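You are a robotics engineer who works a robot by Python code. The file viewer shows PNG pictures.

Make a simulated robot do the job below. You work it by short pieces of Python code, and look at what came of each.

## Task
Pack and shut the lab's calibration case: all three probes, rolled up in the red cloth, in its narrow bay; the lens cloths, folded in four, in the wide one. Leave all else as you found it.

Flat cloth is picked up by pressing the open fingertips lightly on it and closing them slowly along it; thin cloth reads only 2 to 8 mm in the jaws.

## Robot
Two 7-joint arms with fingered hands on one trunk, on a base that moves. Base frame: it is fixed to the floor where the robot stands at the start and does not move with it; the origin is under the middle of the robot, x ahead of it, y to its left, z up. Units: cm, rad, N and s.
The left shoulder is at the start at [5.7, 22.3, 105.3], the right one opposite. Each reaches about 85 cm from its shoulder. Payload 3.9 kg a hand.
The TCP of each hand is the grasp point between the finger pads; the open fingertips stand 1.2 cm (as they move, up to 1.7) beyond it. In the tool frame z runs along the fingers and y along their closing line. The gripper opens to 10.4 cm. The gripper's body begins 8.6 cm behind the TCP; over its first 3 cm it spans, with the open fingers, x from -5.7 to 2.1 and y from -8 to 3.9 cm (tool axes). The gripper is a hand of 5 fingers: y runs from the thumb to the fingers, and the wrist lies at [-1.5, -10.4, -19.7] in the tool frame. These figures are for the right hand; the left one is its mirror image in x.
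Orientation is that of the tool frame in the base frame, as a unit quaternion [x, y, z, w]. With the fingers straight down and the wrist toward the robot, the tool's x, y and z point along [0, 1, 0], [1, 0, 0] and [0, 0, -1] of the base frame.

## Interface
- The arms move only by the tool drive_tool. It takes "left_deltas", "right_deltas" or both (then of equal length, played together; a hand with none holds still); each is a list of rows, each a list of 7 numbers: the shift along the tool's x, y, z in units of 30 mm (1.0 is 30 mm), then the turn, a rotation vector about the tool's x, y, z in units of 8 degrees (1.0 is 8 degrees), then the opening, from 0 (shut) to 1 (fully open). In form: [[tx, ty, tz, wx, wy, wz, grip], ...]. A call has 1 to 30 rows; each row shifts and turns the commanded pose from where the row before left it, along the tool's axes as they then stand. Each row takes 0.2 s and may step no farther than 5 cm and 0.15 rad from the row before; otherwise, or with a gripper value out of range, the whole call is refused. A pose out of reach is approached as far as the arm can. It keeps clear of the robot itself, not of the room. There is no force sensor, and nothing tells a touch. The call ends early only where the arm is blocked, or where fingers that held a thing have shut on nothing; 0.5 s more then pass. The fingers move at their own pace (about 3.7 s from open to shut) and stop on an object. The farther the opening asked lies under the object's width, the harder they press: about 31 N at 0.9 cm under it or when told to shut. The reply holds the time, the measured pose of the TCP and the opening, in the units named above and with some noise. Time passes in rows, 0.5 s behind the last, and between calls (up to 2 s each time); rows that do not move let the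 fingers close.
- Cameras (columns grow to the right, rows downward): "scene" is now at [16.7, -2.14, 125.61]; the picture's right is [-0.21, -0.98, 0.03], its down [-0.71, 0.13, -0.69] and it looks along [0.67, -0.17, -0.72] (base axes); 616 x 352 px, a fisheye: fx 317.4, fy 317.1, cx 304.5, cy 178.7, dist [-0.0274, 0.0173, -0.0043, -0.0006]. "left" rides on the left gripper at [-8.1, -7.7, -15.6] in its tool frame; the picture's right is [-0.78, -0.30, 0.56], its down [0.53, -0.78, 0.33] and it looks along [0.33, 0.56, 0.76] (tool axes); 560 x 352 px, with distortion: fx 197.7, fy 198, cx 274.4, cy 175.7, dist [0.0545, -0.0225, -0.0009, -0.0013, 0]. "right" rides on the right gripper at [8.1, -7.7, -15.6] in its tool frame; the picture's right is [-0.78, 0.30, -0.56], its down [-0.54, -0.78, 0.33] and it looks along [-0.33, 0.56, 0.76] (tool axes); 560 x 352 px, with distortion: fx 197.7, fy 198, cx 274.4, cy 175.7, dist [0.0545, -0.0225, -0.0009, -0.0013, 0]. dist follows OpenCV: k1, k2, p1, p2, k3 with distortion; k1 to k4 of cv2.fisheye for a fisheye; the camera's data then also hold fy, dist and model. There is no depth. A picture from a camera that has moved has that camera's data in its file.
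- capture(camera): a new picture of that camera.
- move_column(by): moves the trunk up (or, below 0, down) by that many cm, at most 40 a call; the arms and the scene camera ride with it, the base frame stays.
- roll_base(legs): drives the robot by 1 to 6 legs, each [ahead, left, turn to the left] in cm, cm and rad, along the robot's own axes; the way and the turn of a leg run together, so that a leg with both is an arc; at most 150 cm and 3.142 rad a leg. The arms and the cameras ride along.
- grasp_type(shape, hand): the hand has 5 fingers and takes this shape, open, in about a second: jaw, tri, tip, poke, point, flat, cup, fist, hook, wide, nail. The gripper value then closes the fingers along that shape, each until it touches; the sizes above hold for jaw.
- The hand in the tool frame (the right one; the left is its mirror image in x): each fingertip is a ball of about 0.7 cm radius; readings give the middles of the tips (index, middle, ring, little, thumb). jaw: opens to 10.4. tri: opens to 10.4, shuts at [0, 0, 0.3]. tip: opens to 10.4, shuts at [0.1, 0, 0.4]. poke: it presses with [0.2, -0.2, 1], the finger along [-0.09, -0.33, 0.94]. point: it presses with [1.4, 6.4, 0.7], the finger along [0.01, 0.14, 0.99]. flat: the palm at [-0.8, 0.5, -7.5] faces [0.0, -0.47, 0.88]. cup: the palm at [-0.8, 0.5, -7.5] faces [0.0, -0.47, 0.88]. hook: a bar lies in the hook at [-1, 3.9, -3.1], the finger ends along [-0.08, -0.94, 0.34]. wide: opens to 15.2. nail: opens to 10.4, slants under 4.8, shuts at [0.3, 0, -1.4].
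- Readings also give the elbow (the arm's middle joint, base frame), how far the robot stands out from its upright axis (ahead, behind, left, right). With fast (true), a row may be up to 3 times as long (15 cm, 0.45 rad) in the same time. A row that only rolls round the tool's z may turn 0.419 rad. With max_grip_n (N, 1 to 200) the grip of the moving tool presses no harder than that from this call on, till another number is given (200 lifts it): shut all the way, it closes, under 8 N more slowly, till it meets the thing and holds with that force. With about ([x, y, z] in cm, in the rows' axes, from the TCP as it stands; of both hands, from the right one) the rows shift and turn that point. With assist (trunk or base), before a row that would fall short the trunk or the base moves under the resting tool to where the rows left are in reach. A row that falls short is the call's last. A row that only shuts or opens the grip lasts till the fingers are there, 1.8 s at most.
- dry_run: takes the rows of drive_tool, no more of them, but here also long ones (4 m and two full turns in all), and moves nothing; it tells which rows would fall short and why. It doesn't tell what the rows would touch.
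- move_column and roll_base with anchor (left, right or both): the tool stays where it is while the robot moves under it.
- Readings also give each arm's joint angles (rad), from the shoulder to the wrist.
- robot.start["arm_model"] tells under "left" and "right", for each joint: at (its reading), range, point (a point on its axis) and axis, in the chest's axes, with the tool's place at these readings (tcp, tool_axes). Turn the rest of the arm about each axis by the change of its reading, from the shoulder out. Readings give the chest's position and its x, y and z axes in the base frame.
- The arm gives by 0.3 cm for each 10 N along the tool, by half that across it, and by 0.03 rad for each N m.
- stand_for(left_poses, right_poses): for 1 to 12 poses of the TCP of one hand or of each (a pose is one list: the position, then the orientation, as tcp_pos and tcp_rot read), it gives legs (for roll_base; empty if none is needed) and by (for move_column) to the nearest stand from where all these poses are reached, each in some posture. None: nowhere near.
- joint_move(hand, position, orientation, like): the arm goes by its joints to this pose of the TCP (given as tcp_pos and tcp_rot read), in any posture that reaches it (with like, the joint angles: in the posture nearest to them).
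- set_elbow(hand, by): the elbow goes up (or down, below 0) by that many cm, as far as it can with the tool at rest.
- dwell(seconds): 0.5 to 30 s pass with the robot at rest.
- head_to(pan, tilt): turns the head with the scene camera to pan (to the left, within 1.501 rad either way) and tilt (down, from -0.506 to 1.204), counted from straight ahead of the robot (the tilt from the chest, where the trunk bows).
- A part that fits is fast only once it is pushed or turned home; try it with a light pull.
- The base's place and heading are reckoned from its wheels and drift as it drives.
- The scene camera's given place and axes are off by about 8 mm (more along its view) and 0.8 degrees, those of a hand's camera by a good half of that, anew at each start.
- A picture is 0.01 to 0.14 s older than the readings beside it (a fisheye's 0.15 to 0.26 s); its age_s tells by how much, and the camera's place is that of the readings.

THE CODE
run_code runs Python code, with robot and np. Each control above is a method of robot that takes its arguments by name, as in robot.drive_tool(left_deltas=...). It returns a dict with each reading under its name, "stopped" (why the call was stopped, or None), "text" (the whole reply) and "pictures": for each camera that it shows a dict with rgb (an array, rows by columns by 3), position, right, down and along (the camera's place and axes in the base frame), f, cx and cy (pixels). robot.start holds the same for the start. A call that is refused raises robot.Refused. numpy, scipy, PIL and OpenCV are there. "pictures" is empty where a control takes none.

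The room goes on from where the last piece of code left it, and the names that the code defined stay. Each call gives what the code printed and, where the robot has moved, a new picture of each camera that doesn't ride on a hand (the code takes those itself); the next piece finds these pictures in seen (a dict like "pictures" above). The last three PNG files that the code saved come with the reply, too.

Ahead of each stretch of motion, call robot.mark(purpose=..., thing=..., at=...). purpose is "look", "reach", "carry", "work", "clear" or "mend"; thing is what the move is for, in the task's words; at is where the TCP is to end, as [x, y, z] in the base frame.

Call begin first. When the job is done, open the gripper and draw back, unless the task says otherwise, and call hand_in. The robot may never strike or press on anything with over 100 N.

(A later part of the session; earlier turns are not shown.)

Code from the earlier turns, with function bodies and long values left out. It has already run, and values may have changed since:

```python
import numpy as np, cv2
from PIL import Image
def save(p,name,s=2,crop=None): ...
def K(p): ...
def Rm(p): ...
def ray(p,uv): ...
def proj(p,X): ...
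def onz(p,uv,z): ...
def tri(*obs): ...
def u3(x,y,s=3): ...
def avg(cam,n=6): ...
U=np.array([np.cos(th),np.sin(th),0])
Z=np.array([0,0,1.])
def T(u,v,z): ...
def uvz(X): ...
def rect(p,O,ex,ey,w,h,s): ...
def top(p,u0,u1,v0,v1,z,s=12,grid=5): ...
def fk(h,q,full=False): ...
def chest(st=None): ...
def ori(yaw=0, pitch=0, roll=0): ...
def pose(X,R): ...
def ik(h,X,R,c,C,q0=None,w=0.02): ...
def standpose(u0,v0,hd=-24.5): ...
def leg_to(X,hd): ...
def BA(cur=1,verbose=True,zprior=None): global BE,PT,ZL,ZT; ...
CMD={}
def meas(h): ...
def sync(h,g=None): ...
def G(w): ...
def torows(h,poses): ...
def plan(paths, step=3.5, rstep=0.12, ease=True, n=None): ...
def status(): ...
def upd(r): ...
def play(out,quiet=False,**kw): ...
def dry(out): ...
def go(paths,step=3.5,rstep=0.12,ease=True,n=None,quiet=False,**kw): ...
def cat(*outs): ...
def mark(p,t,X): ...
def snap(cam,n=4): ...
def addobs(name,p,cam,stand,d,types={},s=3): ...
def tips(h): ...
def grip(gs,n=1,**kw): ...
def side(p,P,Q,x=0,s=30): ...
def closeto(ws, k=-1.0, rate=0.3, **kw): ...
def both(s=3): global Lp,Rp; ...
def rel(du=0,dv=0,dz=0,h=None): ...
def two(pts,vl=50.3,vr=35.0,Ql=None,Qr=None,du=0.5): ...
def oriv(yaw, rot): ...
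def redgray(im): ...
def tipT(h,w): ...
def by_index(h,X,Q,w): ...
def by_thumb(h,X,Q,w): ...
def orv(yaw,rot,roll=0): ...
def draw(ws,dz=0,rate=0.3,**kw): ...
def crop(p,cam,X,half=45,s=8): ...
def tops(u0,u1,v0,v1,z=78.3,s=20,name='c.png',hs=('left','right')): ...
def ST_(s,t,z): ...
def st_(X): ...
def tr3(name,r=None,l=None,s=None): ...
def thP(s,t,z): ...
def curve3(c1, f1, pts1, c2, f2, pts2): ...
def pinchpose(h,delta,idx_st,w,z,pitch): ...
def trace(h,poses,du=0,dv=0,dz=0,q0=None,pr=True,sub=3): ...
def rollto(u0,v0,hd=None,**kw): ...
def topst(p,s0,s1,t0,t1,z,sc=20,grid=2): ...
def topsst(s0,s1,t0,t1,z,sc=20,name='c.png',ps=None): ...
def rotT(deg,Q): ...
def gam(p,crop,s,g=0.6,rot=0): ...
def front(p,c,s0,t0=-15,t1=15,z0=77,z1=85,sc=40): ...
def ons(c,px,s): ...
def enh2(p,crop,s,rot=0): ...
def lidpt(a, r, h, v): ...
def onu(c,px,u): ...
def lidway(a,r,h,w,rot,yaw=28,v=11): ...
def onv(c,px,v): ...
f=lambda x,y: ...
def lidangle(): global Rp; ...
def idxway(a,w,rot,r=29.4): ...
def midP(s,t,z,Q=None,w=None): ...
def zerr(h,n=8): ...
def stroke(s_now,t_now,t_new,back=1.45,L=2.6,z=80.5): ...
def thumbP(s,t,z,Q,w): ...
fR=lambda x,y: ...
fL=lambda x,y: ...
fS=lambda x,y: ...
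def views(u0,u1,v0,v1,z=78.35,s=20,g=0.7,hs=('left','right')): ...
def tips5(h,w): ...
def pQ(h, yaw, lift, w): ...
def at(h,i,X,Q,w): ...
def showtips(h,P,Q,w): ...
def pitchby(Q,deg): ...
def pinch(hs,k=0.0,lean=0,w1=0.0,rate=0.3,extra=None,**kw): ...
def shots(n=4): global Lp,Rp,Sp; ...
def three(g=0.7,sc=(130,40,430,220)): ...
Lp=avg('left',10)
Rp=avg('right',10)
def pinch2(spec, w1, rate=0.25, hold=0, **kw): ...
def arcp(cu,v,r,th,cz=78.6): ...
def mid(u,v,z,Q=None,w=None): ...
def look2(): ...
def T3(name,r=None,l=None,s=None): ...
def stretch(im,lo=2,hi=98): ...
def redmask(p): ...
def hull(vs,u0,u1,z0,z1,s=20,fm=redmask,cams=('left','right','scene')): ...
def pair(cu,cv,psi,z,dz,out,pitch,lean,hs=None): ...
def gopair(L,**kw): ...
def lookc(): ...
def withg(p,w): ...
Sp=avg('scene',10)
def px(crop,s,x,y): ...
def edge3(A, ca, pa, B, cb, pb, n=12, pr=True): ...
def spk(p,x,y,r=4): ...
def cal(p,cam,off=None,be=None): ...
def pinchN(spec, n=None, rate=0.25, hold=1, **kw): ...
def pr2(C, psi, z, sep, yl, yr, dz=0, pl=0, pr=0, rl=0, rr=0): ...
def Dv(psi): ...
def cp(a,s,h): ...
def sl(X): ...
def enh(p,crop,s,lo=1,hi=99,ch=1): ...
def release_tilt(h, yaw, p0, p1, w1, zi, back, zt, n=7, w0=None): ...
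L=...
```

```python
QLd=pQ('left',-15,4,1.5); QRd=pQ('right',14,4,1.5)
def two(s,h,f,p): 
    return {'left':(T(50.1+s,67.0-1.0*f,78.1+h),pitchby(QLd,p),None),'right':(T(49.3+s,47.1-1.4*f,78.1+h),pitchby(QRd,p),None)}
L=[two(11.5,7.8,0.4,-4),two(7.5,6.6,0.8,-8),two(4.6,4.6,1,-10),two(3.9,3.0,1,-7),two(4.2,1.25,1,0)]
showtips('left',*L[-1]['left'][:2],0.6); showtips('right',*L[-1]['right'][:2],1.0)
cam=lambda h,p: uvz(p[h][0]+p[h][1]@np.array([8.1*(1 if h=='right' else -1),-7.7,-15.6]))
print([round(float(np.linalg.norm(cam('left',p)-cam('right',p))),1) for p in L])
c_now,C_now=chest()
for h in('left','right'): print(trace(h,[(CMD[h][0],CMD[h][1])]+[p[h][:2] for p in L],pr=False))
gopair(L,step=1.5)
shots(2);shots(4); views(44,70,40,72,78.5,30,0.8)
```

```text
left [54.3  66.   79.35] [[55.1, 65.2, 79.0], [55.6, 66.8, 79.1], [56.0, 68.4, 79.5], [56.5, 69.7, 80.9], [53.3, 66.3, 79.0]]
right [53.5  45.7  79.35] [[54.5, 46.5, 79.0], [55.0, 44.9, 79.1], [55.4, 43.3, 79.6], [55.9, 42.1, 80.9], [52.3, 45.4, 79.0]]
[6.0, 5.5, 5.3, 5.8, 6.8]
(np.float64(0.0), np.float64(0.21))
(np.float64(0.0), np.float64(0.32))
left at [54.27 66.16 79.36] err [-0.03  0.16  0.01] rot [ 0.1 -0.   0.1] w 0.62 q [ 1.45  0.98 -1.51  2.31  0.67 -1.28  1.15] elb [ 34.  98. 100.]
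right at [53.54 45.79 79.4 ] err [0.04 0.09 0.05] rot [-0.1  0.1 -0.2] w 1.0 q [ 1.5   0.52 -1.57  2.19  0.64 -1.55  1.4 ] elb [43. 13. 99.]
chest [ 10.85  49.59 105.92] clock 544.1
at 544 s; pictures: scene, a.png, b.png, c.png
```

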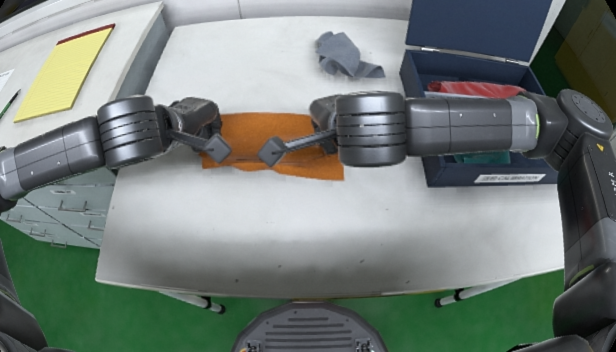

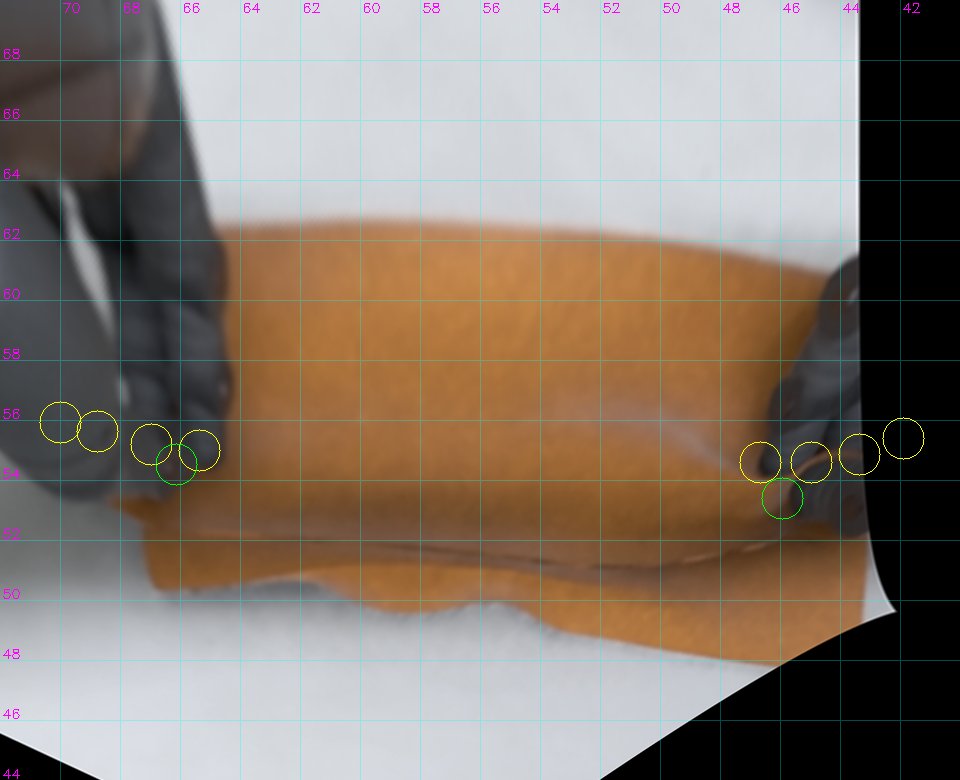

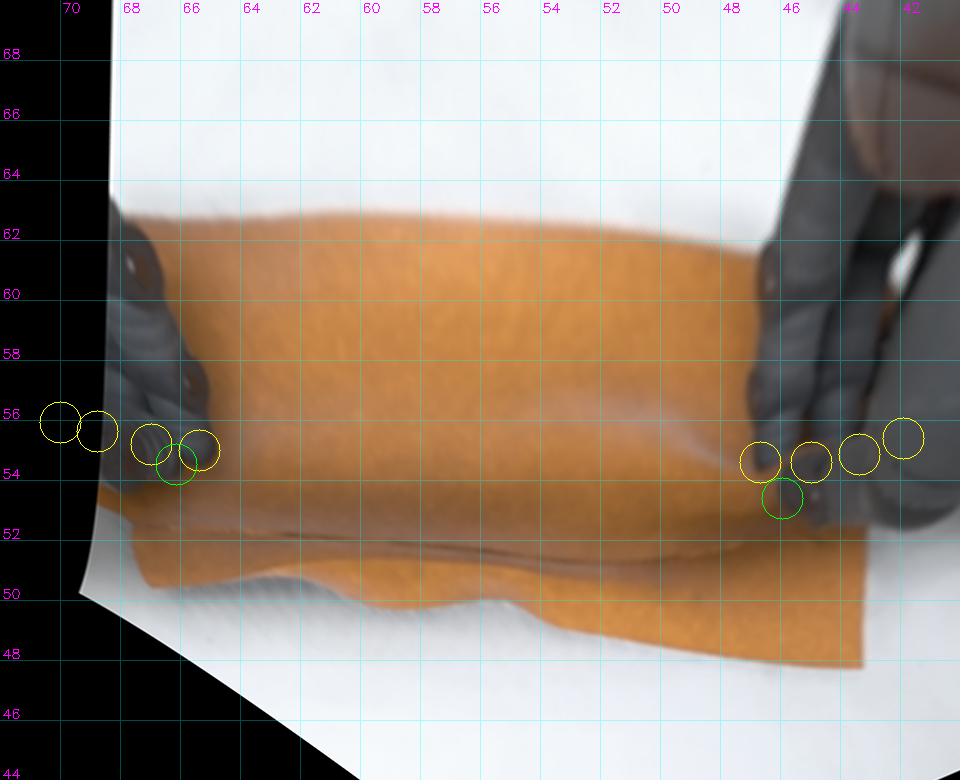

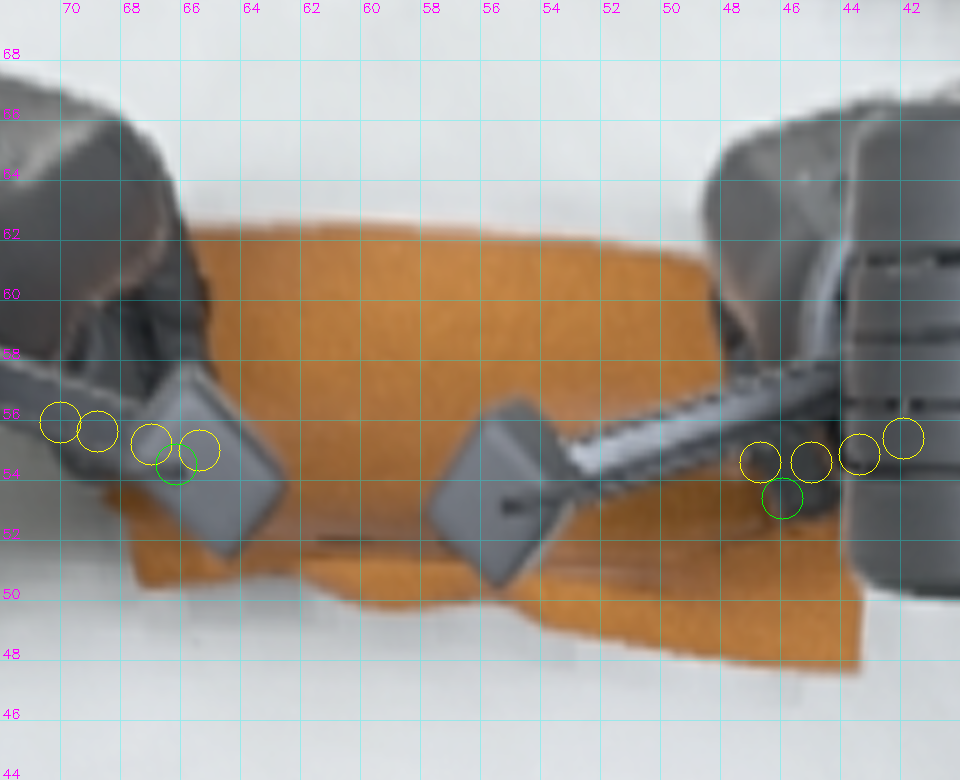

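```python
pl=rel(-0.8,0,0,'left'); pr_=rel(-1.6,-0.3,0,'right')
go({'left':[(rel(-0.4,0,0.7,'left'),None,None),(pl-Z*0.25,None,None)],'right':[(rel(-0.8,-0.15,0.7,'right'),None,None),(pr_-Z*0.25,None,None)]},n=4,quiet=True)
out={'left':[],'right':[]}; n=8
for h,w0,w1 in(('left',0.5,2.6),('right',0.9,3.6)):
    P,R,g=CMD[h]; y=R[:,1].copy(); y[2]=0; y/=np.linalg.norm(y)
    for i in range(1,n+1):
        w=w0+0.1+(w1-w0-0.1)*i/n; out[h].append((P-y*(w-w0)/2,R,G(w)))
    out[h].append(out[h][-1])
play(out)
shots(2);shots(4); views(44,70,40,72,78.5,30,0.8)
```

```text
left at [52.54 66.11 79.49] err [ 0.06 -0.16  0.39] rot [-0.1  0.   0.1] w 2.81 q [ 1.43  1.   -1.51  2.36  0.65 -1.31  1.17] elb [ 33.  98. 100.]
right at [50.58 45.2  79.29] err [-0.01  0.13  0.19] rot [-0.1  0.4 -0.3] w 3.09 q [ 1.49  0.53 -1.59  2.28  0.62 -1.61  1.46] elb [43. 12. 98.]
chest [ 10.7   49.54 106.01] clock 547.6
at 548 s; pictures: scene, a.png, b.png, c.png
```

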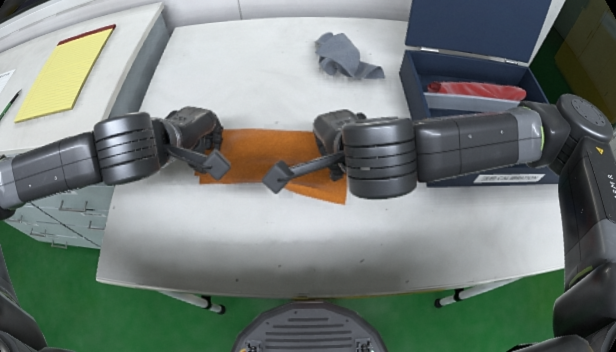

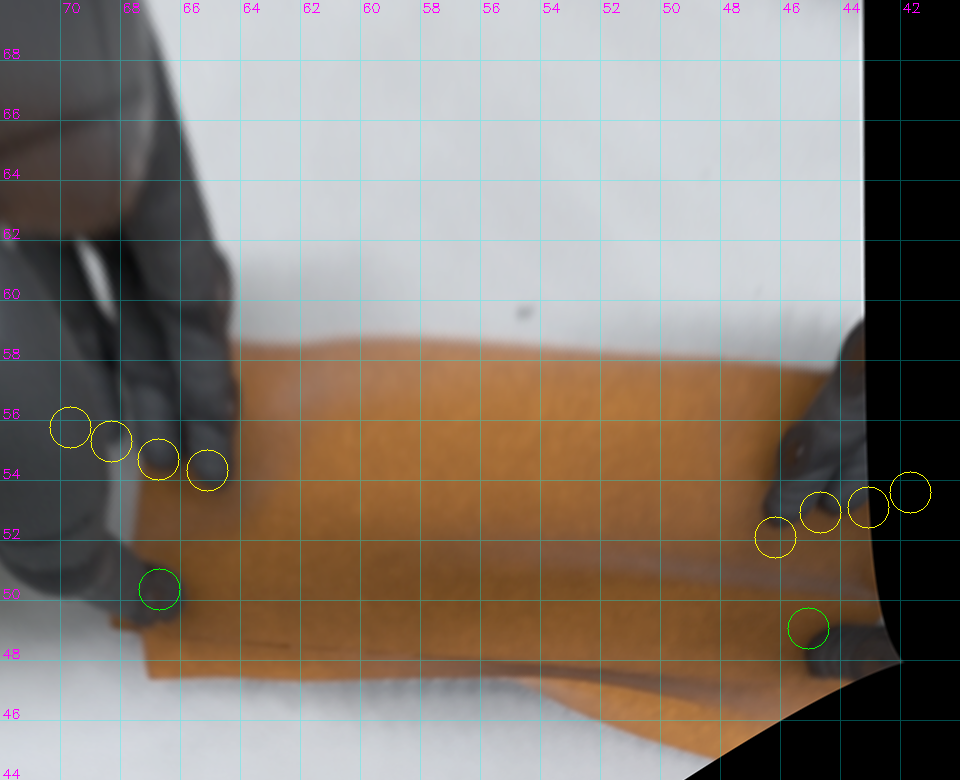

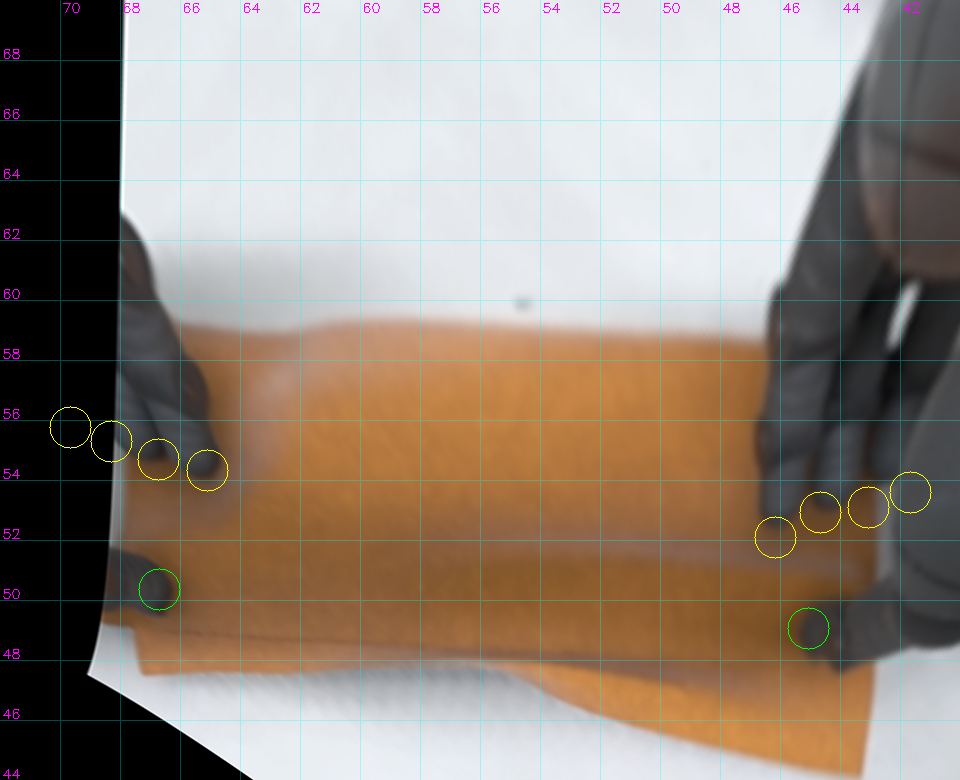

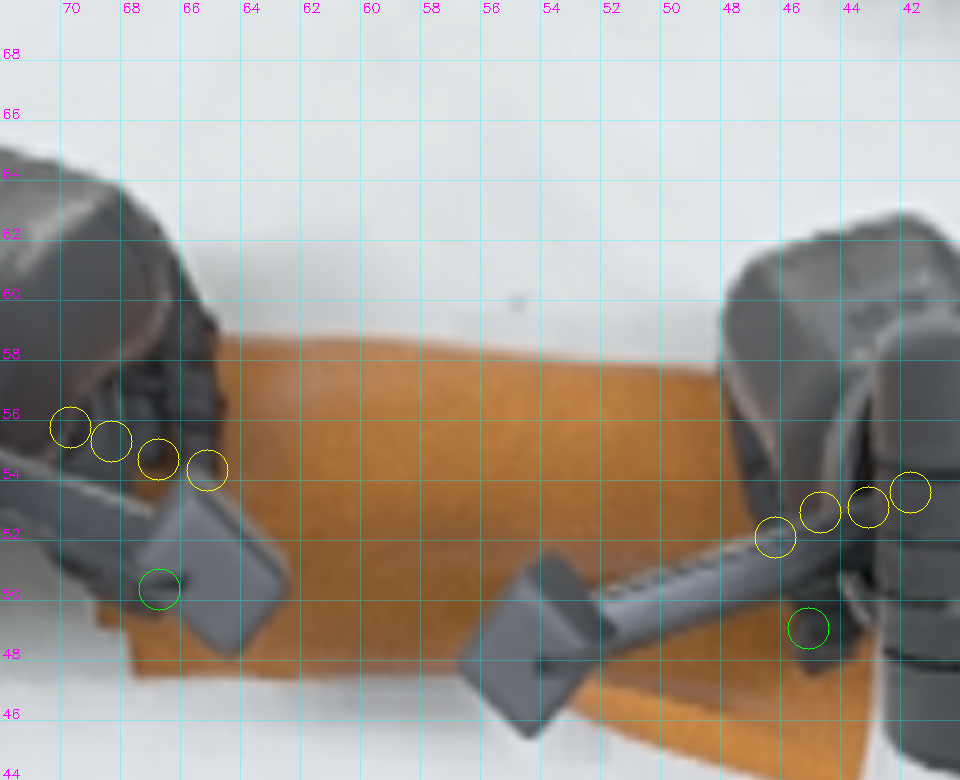

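```python
shots(10)
Image.fromarray(gam(Lp,(250,0,480,290),4,0.7)).save('a.png')
Image.fromarray(gam(Rp,(80,0,310,290),4,0.7)).save('b.png')
Image.fromarray(gam(Sp,(185,115,365,215),6,0.7)).save('c.png')
```

```text
at 548 s; pictures: a.png, b.png, c.png
```

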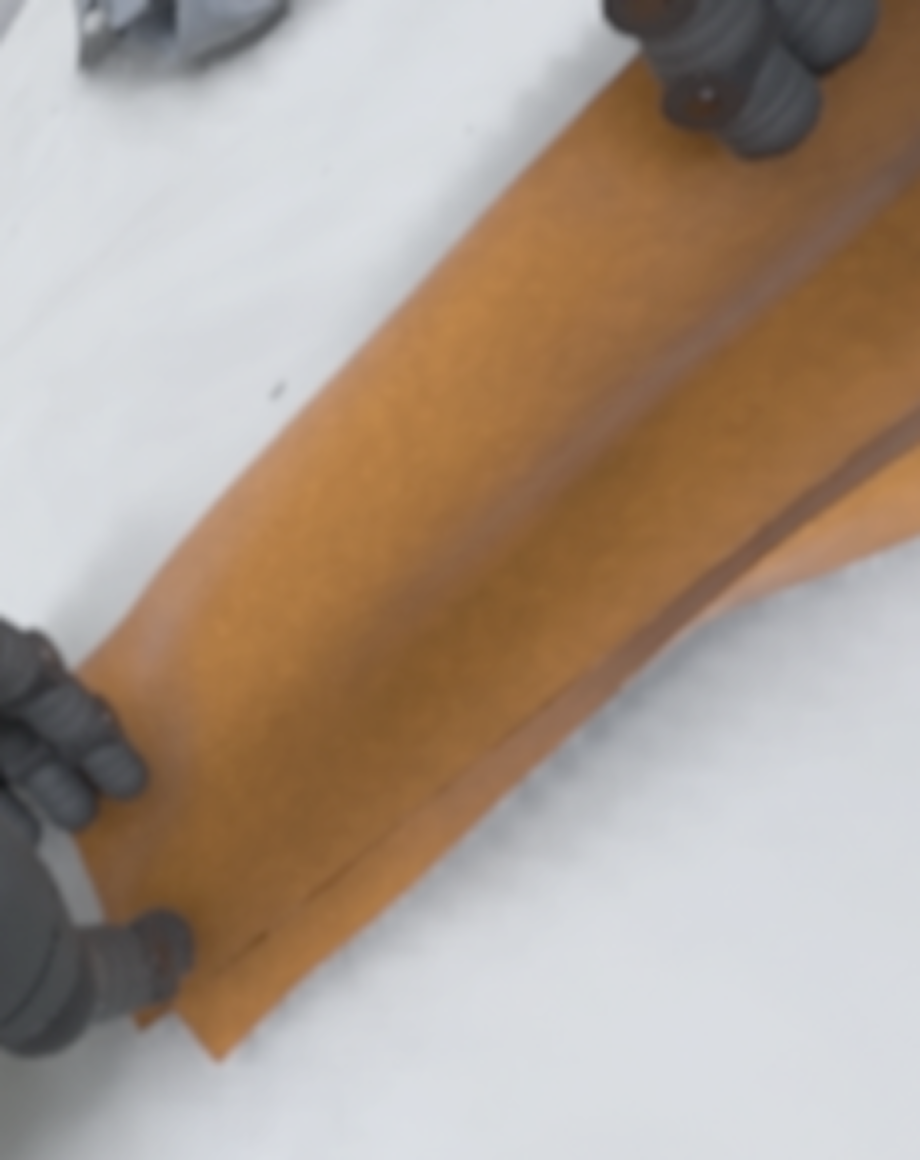

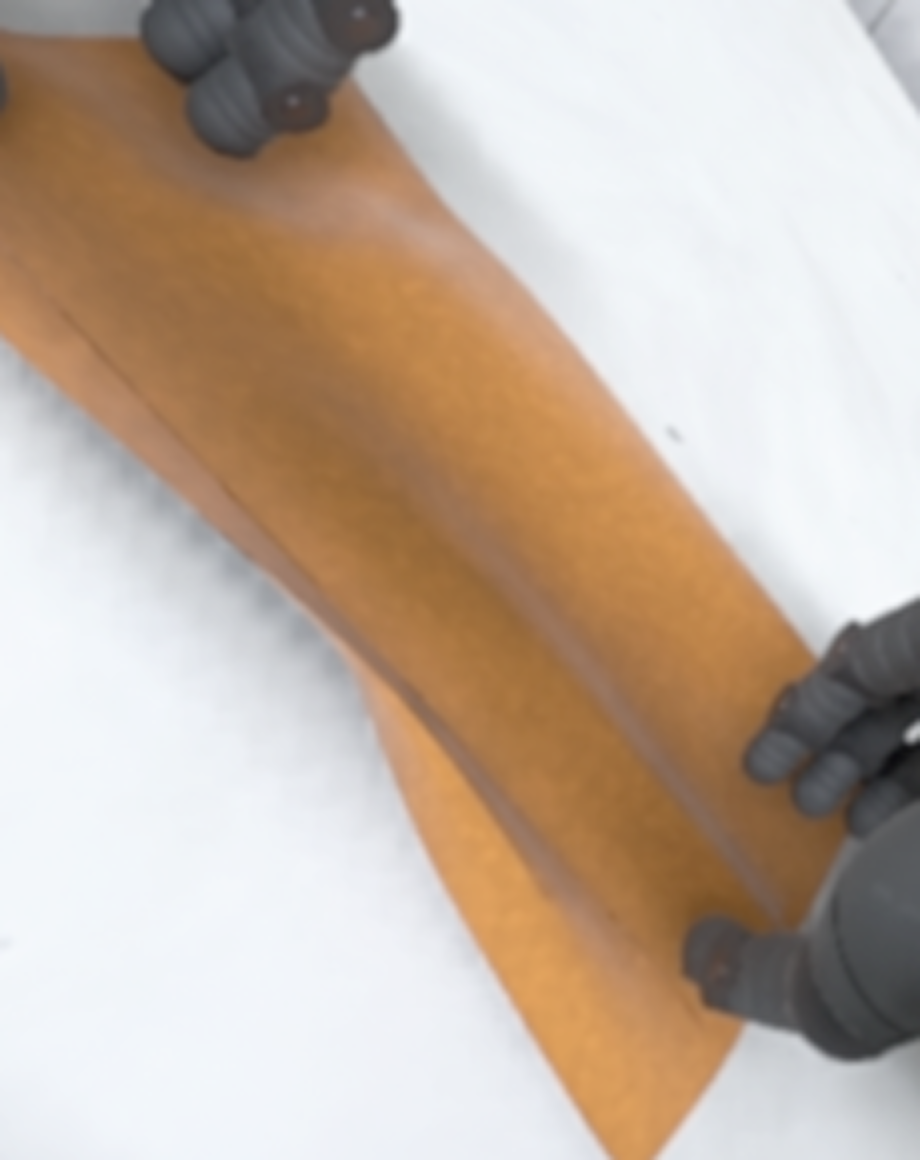

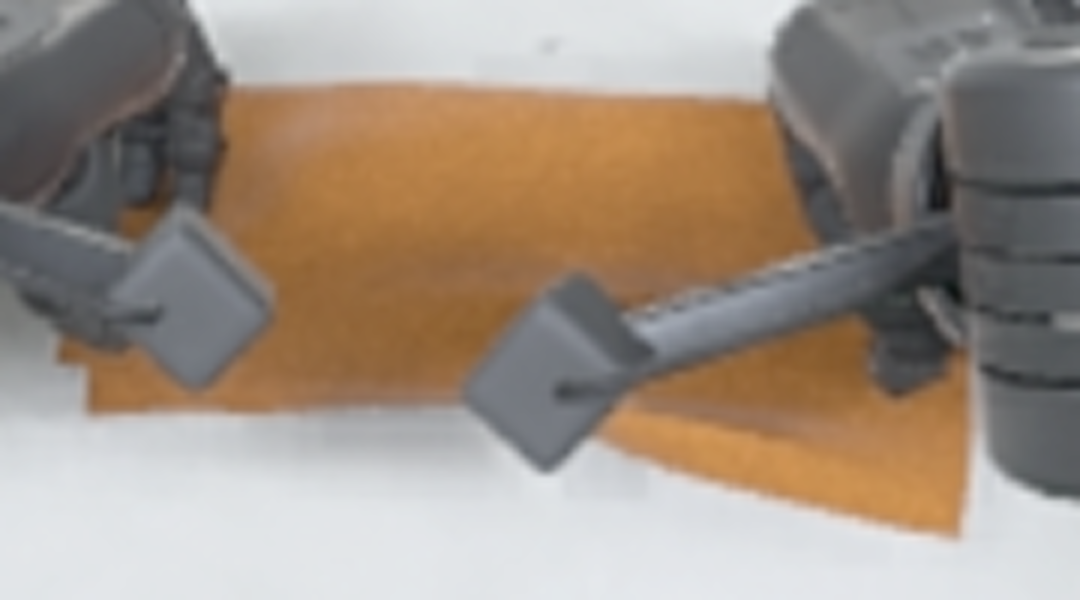

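```python
mark('mend','orange lens cloth',T(60,45.5,79.5))
W_={}
for h,yaw,w in(('left',-17,2.8),('right',17,3.2)):
    P,R,g=CMD[h]; X=P+R@tips5(h,g*10.4)[0]; X[2]=78.72
    Qd=pitchby(pQ(h,yaw,2,w),-12)
    W_[h]=[(at(h,0,X,Qd,w),Qd,G(w)),(at(h,0,X+U*9,Qd,w),Qd,G(w))]
    showtips(h,W_[h][0][0],Qd,w)
camd=lambda pl,pr: round(float(np.linalg.norm(pl[0]+pl[1]@np.array([-8.1,-7.7,-15.6])-pr[0]-pr[1]@np.array([8.1,-7.7,-15.6]))),1)
print(camd(W_['left'][0],W_['right'][0]),camd(CMD['left'],CMD['right']))
c_now,C_now=chest()
for h in W_: print(trace(h,[(CMD[h][0],CMD[h][1])]+[p[:2] for p in W_[h]]))
```

```text
left [52.55 66.33 79.5 ] [[54.3, 65.2, 78.7], [54.8, 66.8, 78.8], [55.4, 68.4, 79.2], [56.2, 69.6, 80.4], [50.4, 67.0, 79.6]]
right [50.97 45.05 79.54] [[52.9, 46.2, 78.7], [53.4, 44.6, 78.8], [54.0, 43.1, 79.2], [54.8, 41.9, 80.4], [48.7, 44.4, 79.7]]
7.6 7.9
   left [52. 66. 79.] [ 1.42  1.   -1.51  2.35  0.64 -1.3   1.17] err 0.00
   left [53. 66. 80.] [ 1.51  0.94 -1.48  2.2   1.   -1.34  1.  ] err 0.00
   left [62. 66. 80.] [ 1.54  0.8  -1.46  1.85  1.08 -1.26  0.79] err 0.00
(np.float64(0.0), np.float64(0.16))
   right [51. 45. 79.] [ 1.48  0.54 -1.6   2.28  0.6  -1.59  1.46] err 0.00
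   right [51. 45. 80.] [ 1.52  0.54 -1.51  2.13  0.94 -1.52  1.27] err 0.00
   right [60. 45. 80.] [ 1.55  0.49 -1.49  1.8   1.   -1.39  1.03] err 0.00
(np.float64(0.0), np.float64(0.23))
at 548 s; pictures: none, as the robot has not moved
```

```python
go({h:W_[h][:1] for h in W_},n=3,quiet=True)
go({h:W_[h][1:] for h in W_},step=1.1)
shots(2);shots(4); views(46,72,40,72,78.5,30,0.8)
```

```text
left at [61.55 66.42 79.72] err [-0.    0.1   0.22] rot [-0.4 -0.4  0.2] w 2.86 q [ 1.55  0.82 -1.46  1.87  1.08 -1.26  0.8 ] elb [ 38.  94. 101.]
right at [60.08 45.13 79.63] err [0.12 0.08 0.09] rot [0.  0.  0.2] w 2.0 q [ 1.57  0.49 -1.5   1.81  1.   -1.38  1.04] elb [ 44.  14. 100.]
chest [ 10.87  49.57 105.91] clock 551.9
at 552 s; pictures: scene, a.png, b.png, c.png
```

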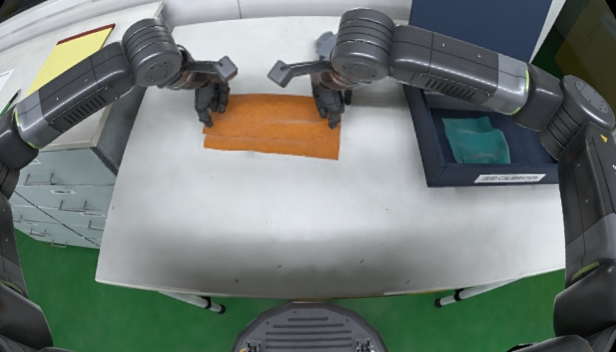

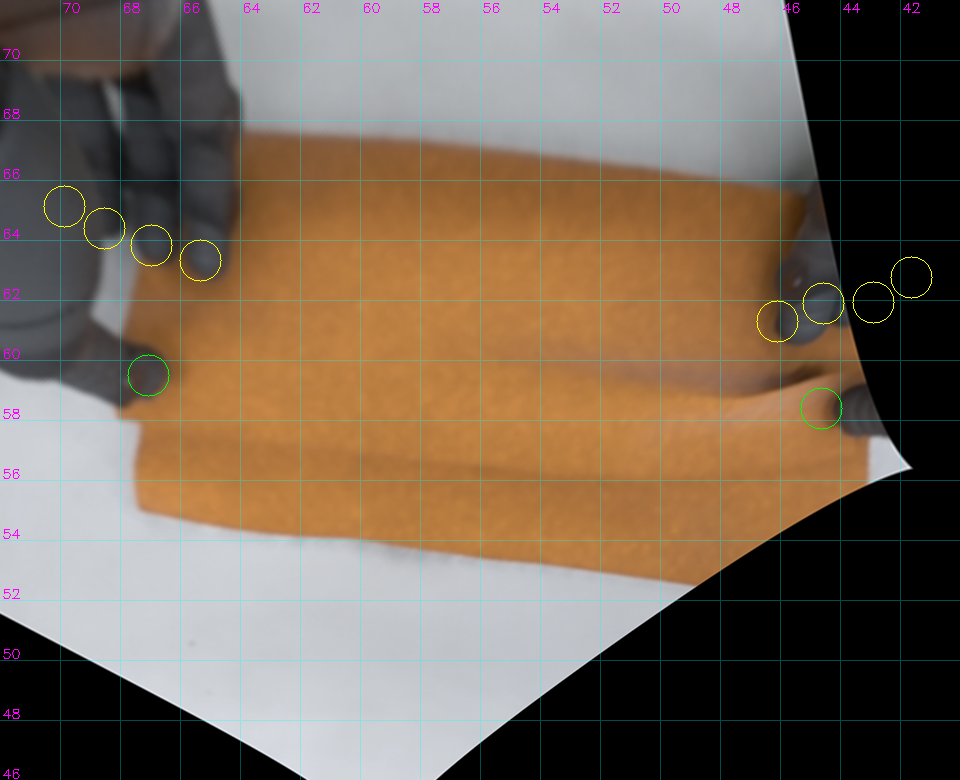

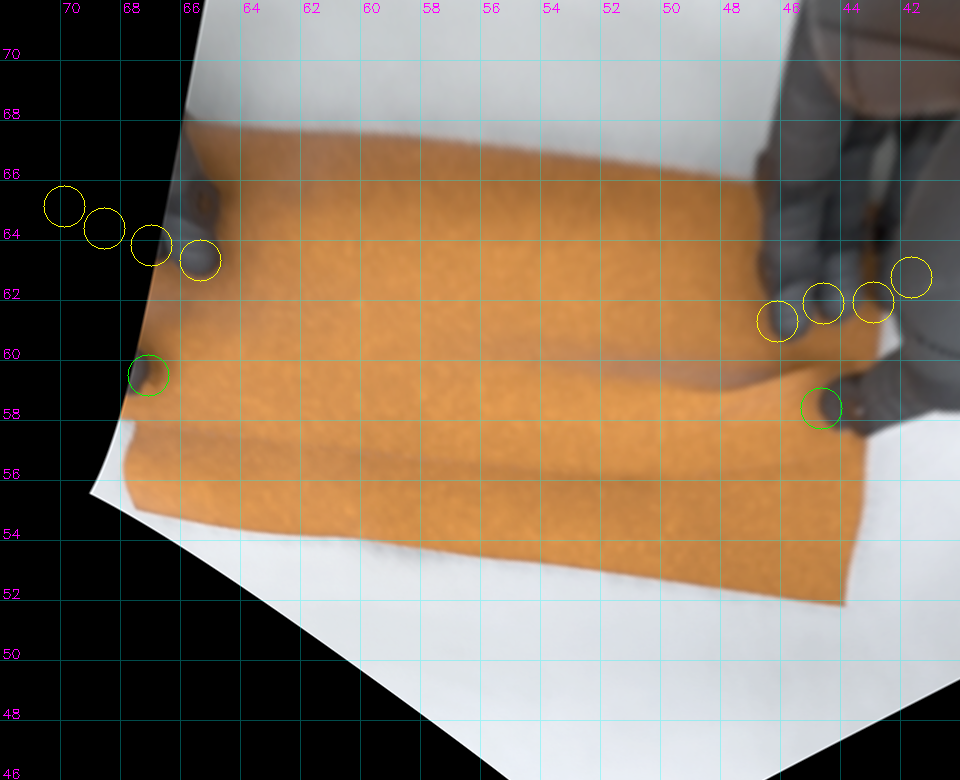

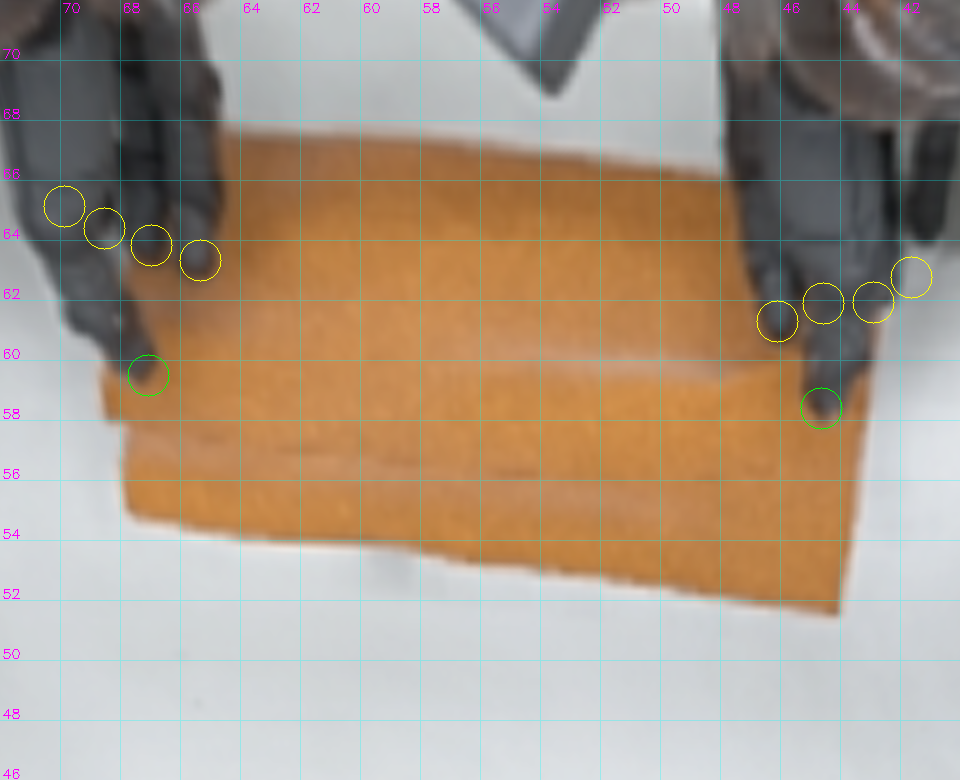

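```python
wl0,wr0=1.3,2.3
QL=pQ('left',-22,2,2.5); QR=pQ('right',9,2,3.0)
PL=at('left',4,T(55.75,65.9,78.62),QL,wl0); PR=at('right',4,T(53.0,45.4,78.62),QR,wr0)
showtips('left',PL,QL,wl0); showtips('right',PR,QR,wr0); print(camd((PL,QL),(PR,QR)))
mark('mend','orange lens cloth',PR)
go({'left':[(rel(-0.3,0,1.8,'left'),None,None),(PL+Z*2,QL,G(wl0)),(PL+Z*1.0,QL,G(wl0))],'right':[(rel(-0.3,0,2.2,'right'),None,G(2.8)),(PR+Z*2,QR,G(wr0)),(PR+Z*1.0,QR,G(wr0))]},step=1.6)
shots(2);shots(4); views(46,72,40,72,78.5,30,0.8)
```

```text
left [57.06 65.36 78.95] [[58.1, 64.3, 78.6], [58.8, 65.9, 78.6], [59.4, 67.4, 79.0], [60.1, 68.6, 80.4], [55.8, 65.9, 78.6]]
right [54.9  45.71 78.96] [[56.6, 46.6, 78.6], [56.9, 44.9, 78.7], [57.2, 43.3, 79.1], [57.6, 41.9, 80.4], [53.0, 45.4, 78.6]]
7.5
left at [57.14 65.45 79.97] err [0.08 0.09 0.02] rot [-0.1  0.1 -0.1] w 1.38 q [ 1.47  0.97 -1.47  2.17  0.83 -1.13  0.93] elb [ 34.  98. 100.]
right at [54.99 45.79 79.96] err [ 0.1   0.08 -0.  ] rot [-0.1  0.3 -0.1] w 2.31 q [ 1.51  0.51 -1.54  2.13  0.69 -1.55  1.44] elb [43. 13. 99.]
chest [ 10.87  49.6  106.  ] clock 553.9
at 554 s; pictures: scene, a.png, b.png, c.png
```

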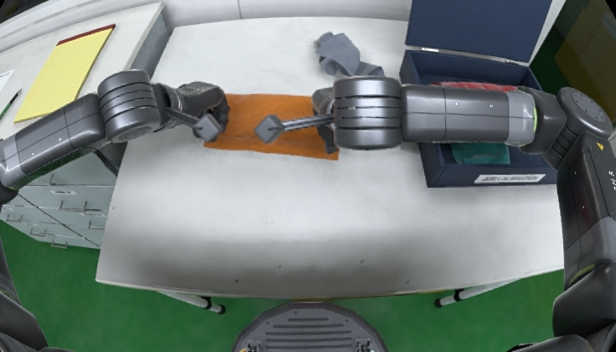

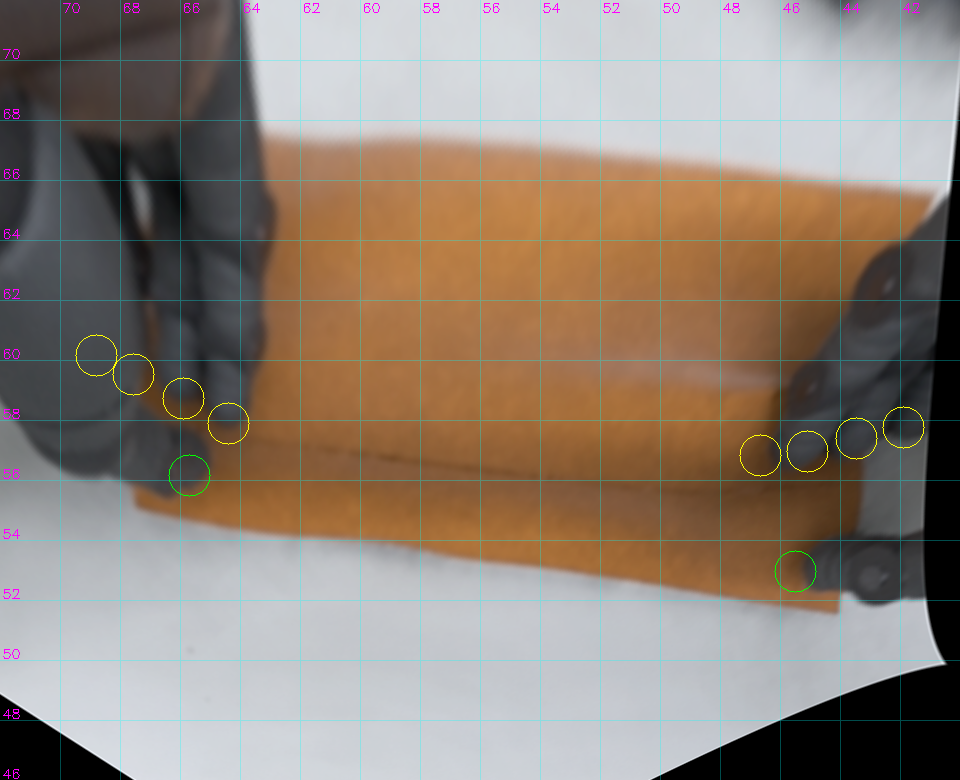

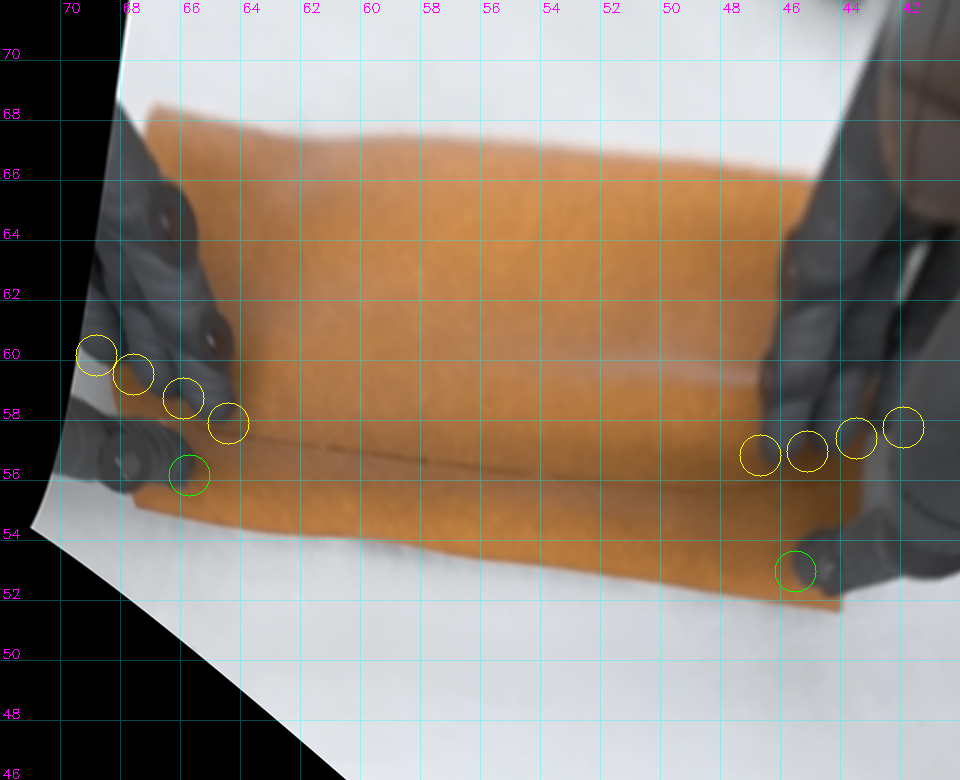

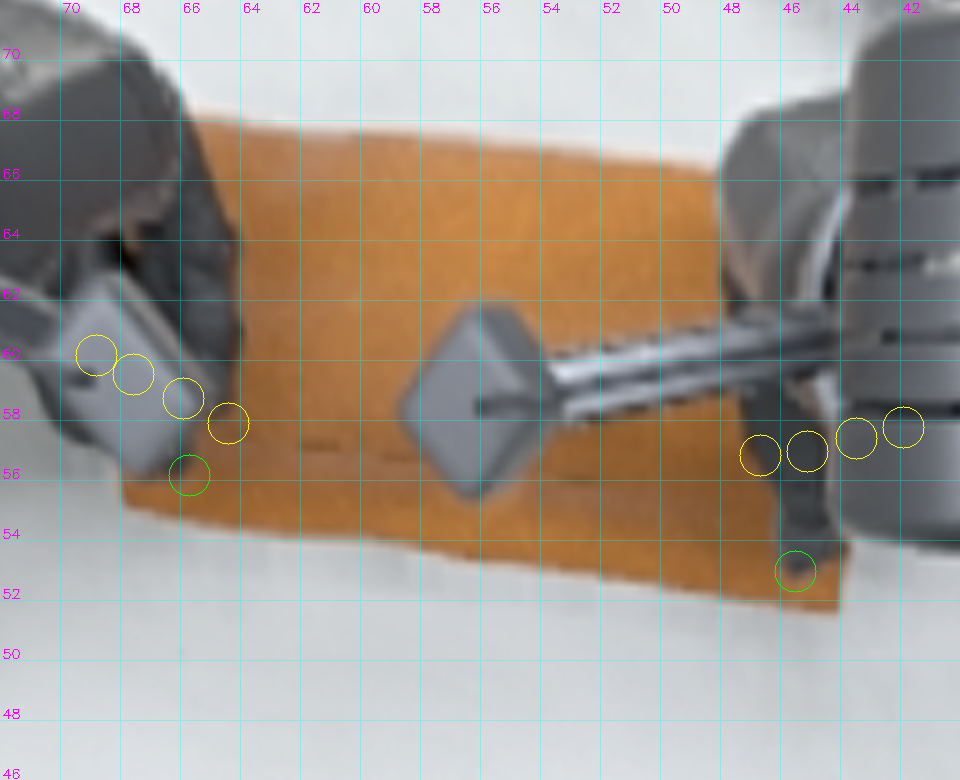

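```python
QL2=pitchby(QL,3.5); QR2=pitchby(QR,3)
XL=T(55.7,65.95,78.62); XR=T(52.8,45.45,78.62)
go({'left':[(at('left',4,XL,QL2,wl0),QL2,None)],'right':[(at('right',4,XR,QR2,wr0),QR2,None)]},n=2,quiet=True)
out={'left':[],'right':[]}; n=9
for h,X,w0,w1,yaw,p in(('left',XL,wl0,4.1,-22,3.5),('right',XR,wr0,4.3,9,3)):
    for i in range(1,n+1):
        w=w0+(w1-w0)*i/n; Qq=pitchby(pQ(h,yaw,2,w),np.degrees(0.17/(w+1.5)))
        out[h].append((at(h,4,X,Qq,w),Qq,G(w)))
    out[h]+= [out[h][-1]]*2; showtips(h,out[h][-1][0],out[h][-1][1],w1)
play(out)
shots(2);shots(4); views(46,72,40,72,78.5,30,0.8)
```

```text
left [58.3  64.89 79.06] [[60.6, 63.3, 78.8], [61.3, 64.9, 78.8], [61.9, 66.4, 79.3], [62.6, 67.6, 80.6], [55.7, 66.0, 78.6]]
right [55.67 45.92 79.06] [[58.4, 46.9, 78.8], [58.7, 45.3, 78.8], [59.0, 43.7, 79.3], [59.4, 42.3, 80.6], [52.8, 45.4, 78.6]]
left at [58.34 65.04 79.21] err [0.04 0.15 0.15] rot [ 0.1 -0.3  0.2] w 3.59 q [ 1.45  0.95 -1.47  2.14  0.78 -1.11  0.94] elb [ 35.  97. 100.]
right at [55.81 46.04 79.46] err [0.14 0.12 0.4 ] rot [ 0.1  0.1 -0.1] w 4.42 q [ 1.51  0.51 -1.57  2.11  0.65 -1.52  1.45] elb [44. 13. 99.]
chest [ 10.78  49.61 105.93] clock 557.5
at 558 s; pictures: scene, a.png, b.png, c.png
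```

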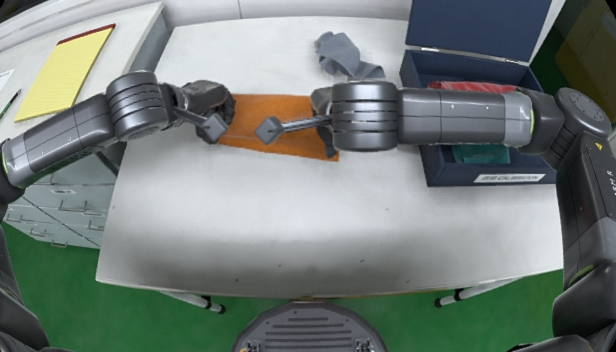

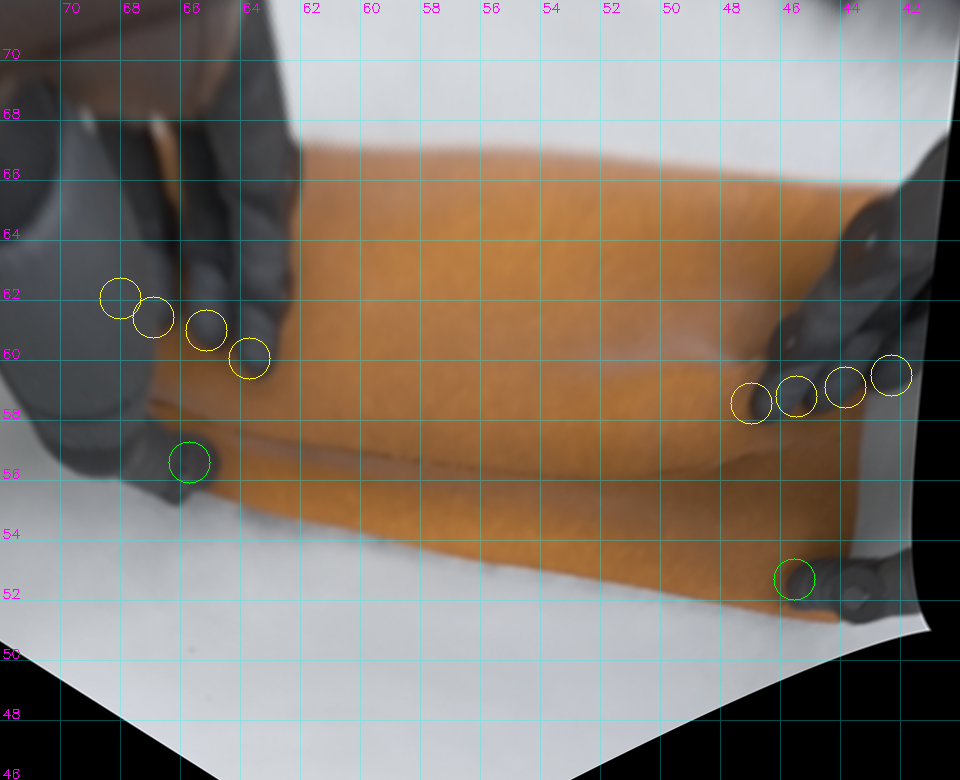

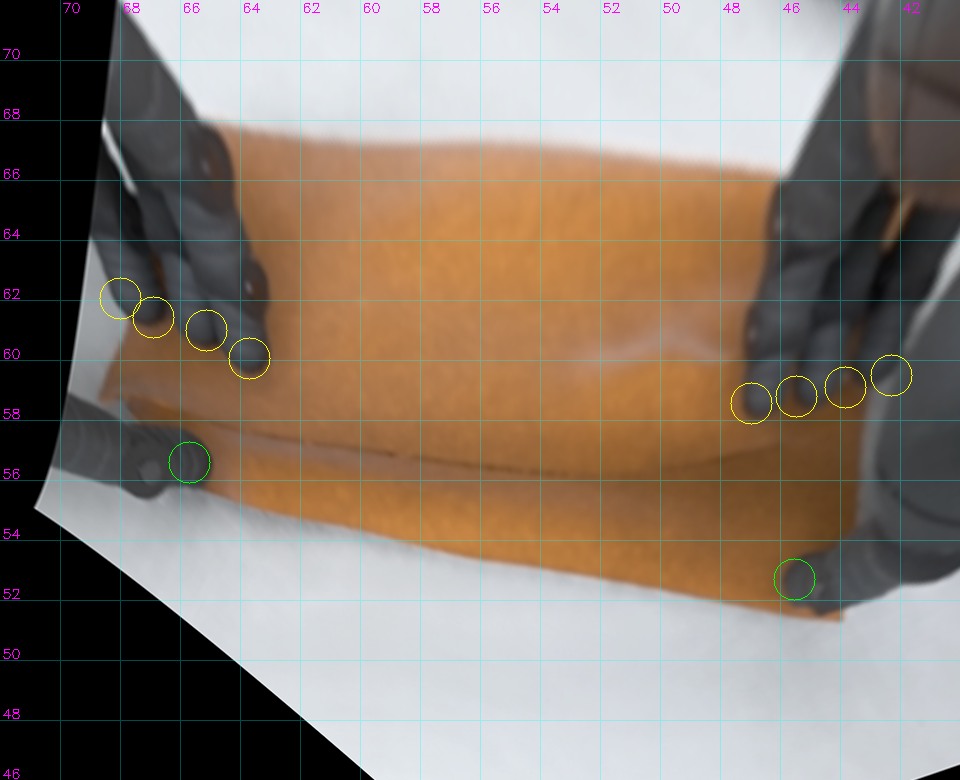

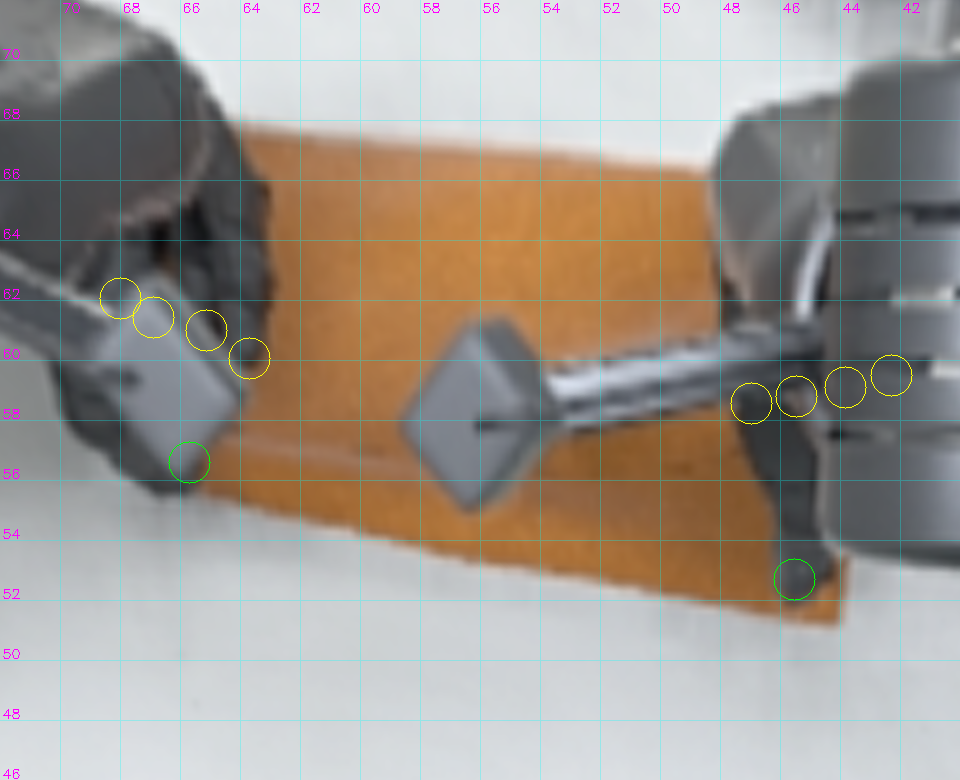

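```python
shots(10)
Image.fromarray(gam(Lp,(250,170,400,290),7,0.7)).save('a.png')
Image.fromarray(gam(Rp,(20,0,170,120),7,0.7)).save('b.png')
Image.fromarray(gam(Rp,(160,170,310,290),7,0.7)).save('c.png')
print(uvz(tips('left')).round(2),uvz(tips('right')).round(2))
```

```text
[[60.07 63.67 78.95]
 [60.99 65.13 79.1 ]
 [61.42 66.88 79.42]
 [62.06 67.99 80.74]
 [56.57 65.67 78.98]] [[58.55 46.96 79.15]
 [58.79 45.47 79.31]
 [59.08 43.83 79.69]
 [59.49 42.27 80.97]
 [52.68 45.52 78.95]]
at 558 s; pictures: a.png, b.png, c.png
```

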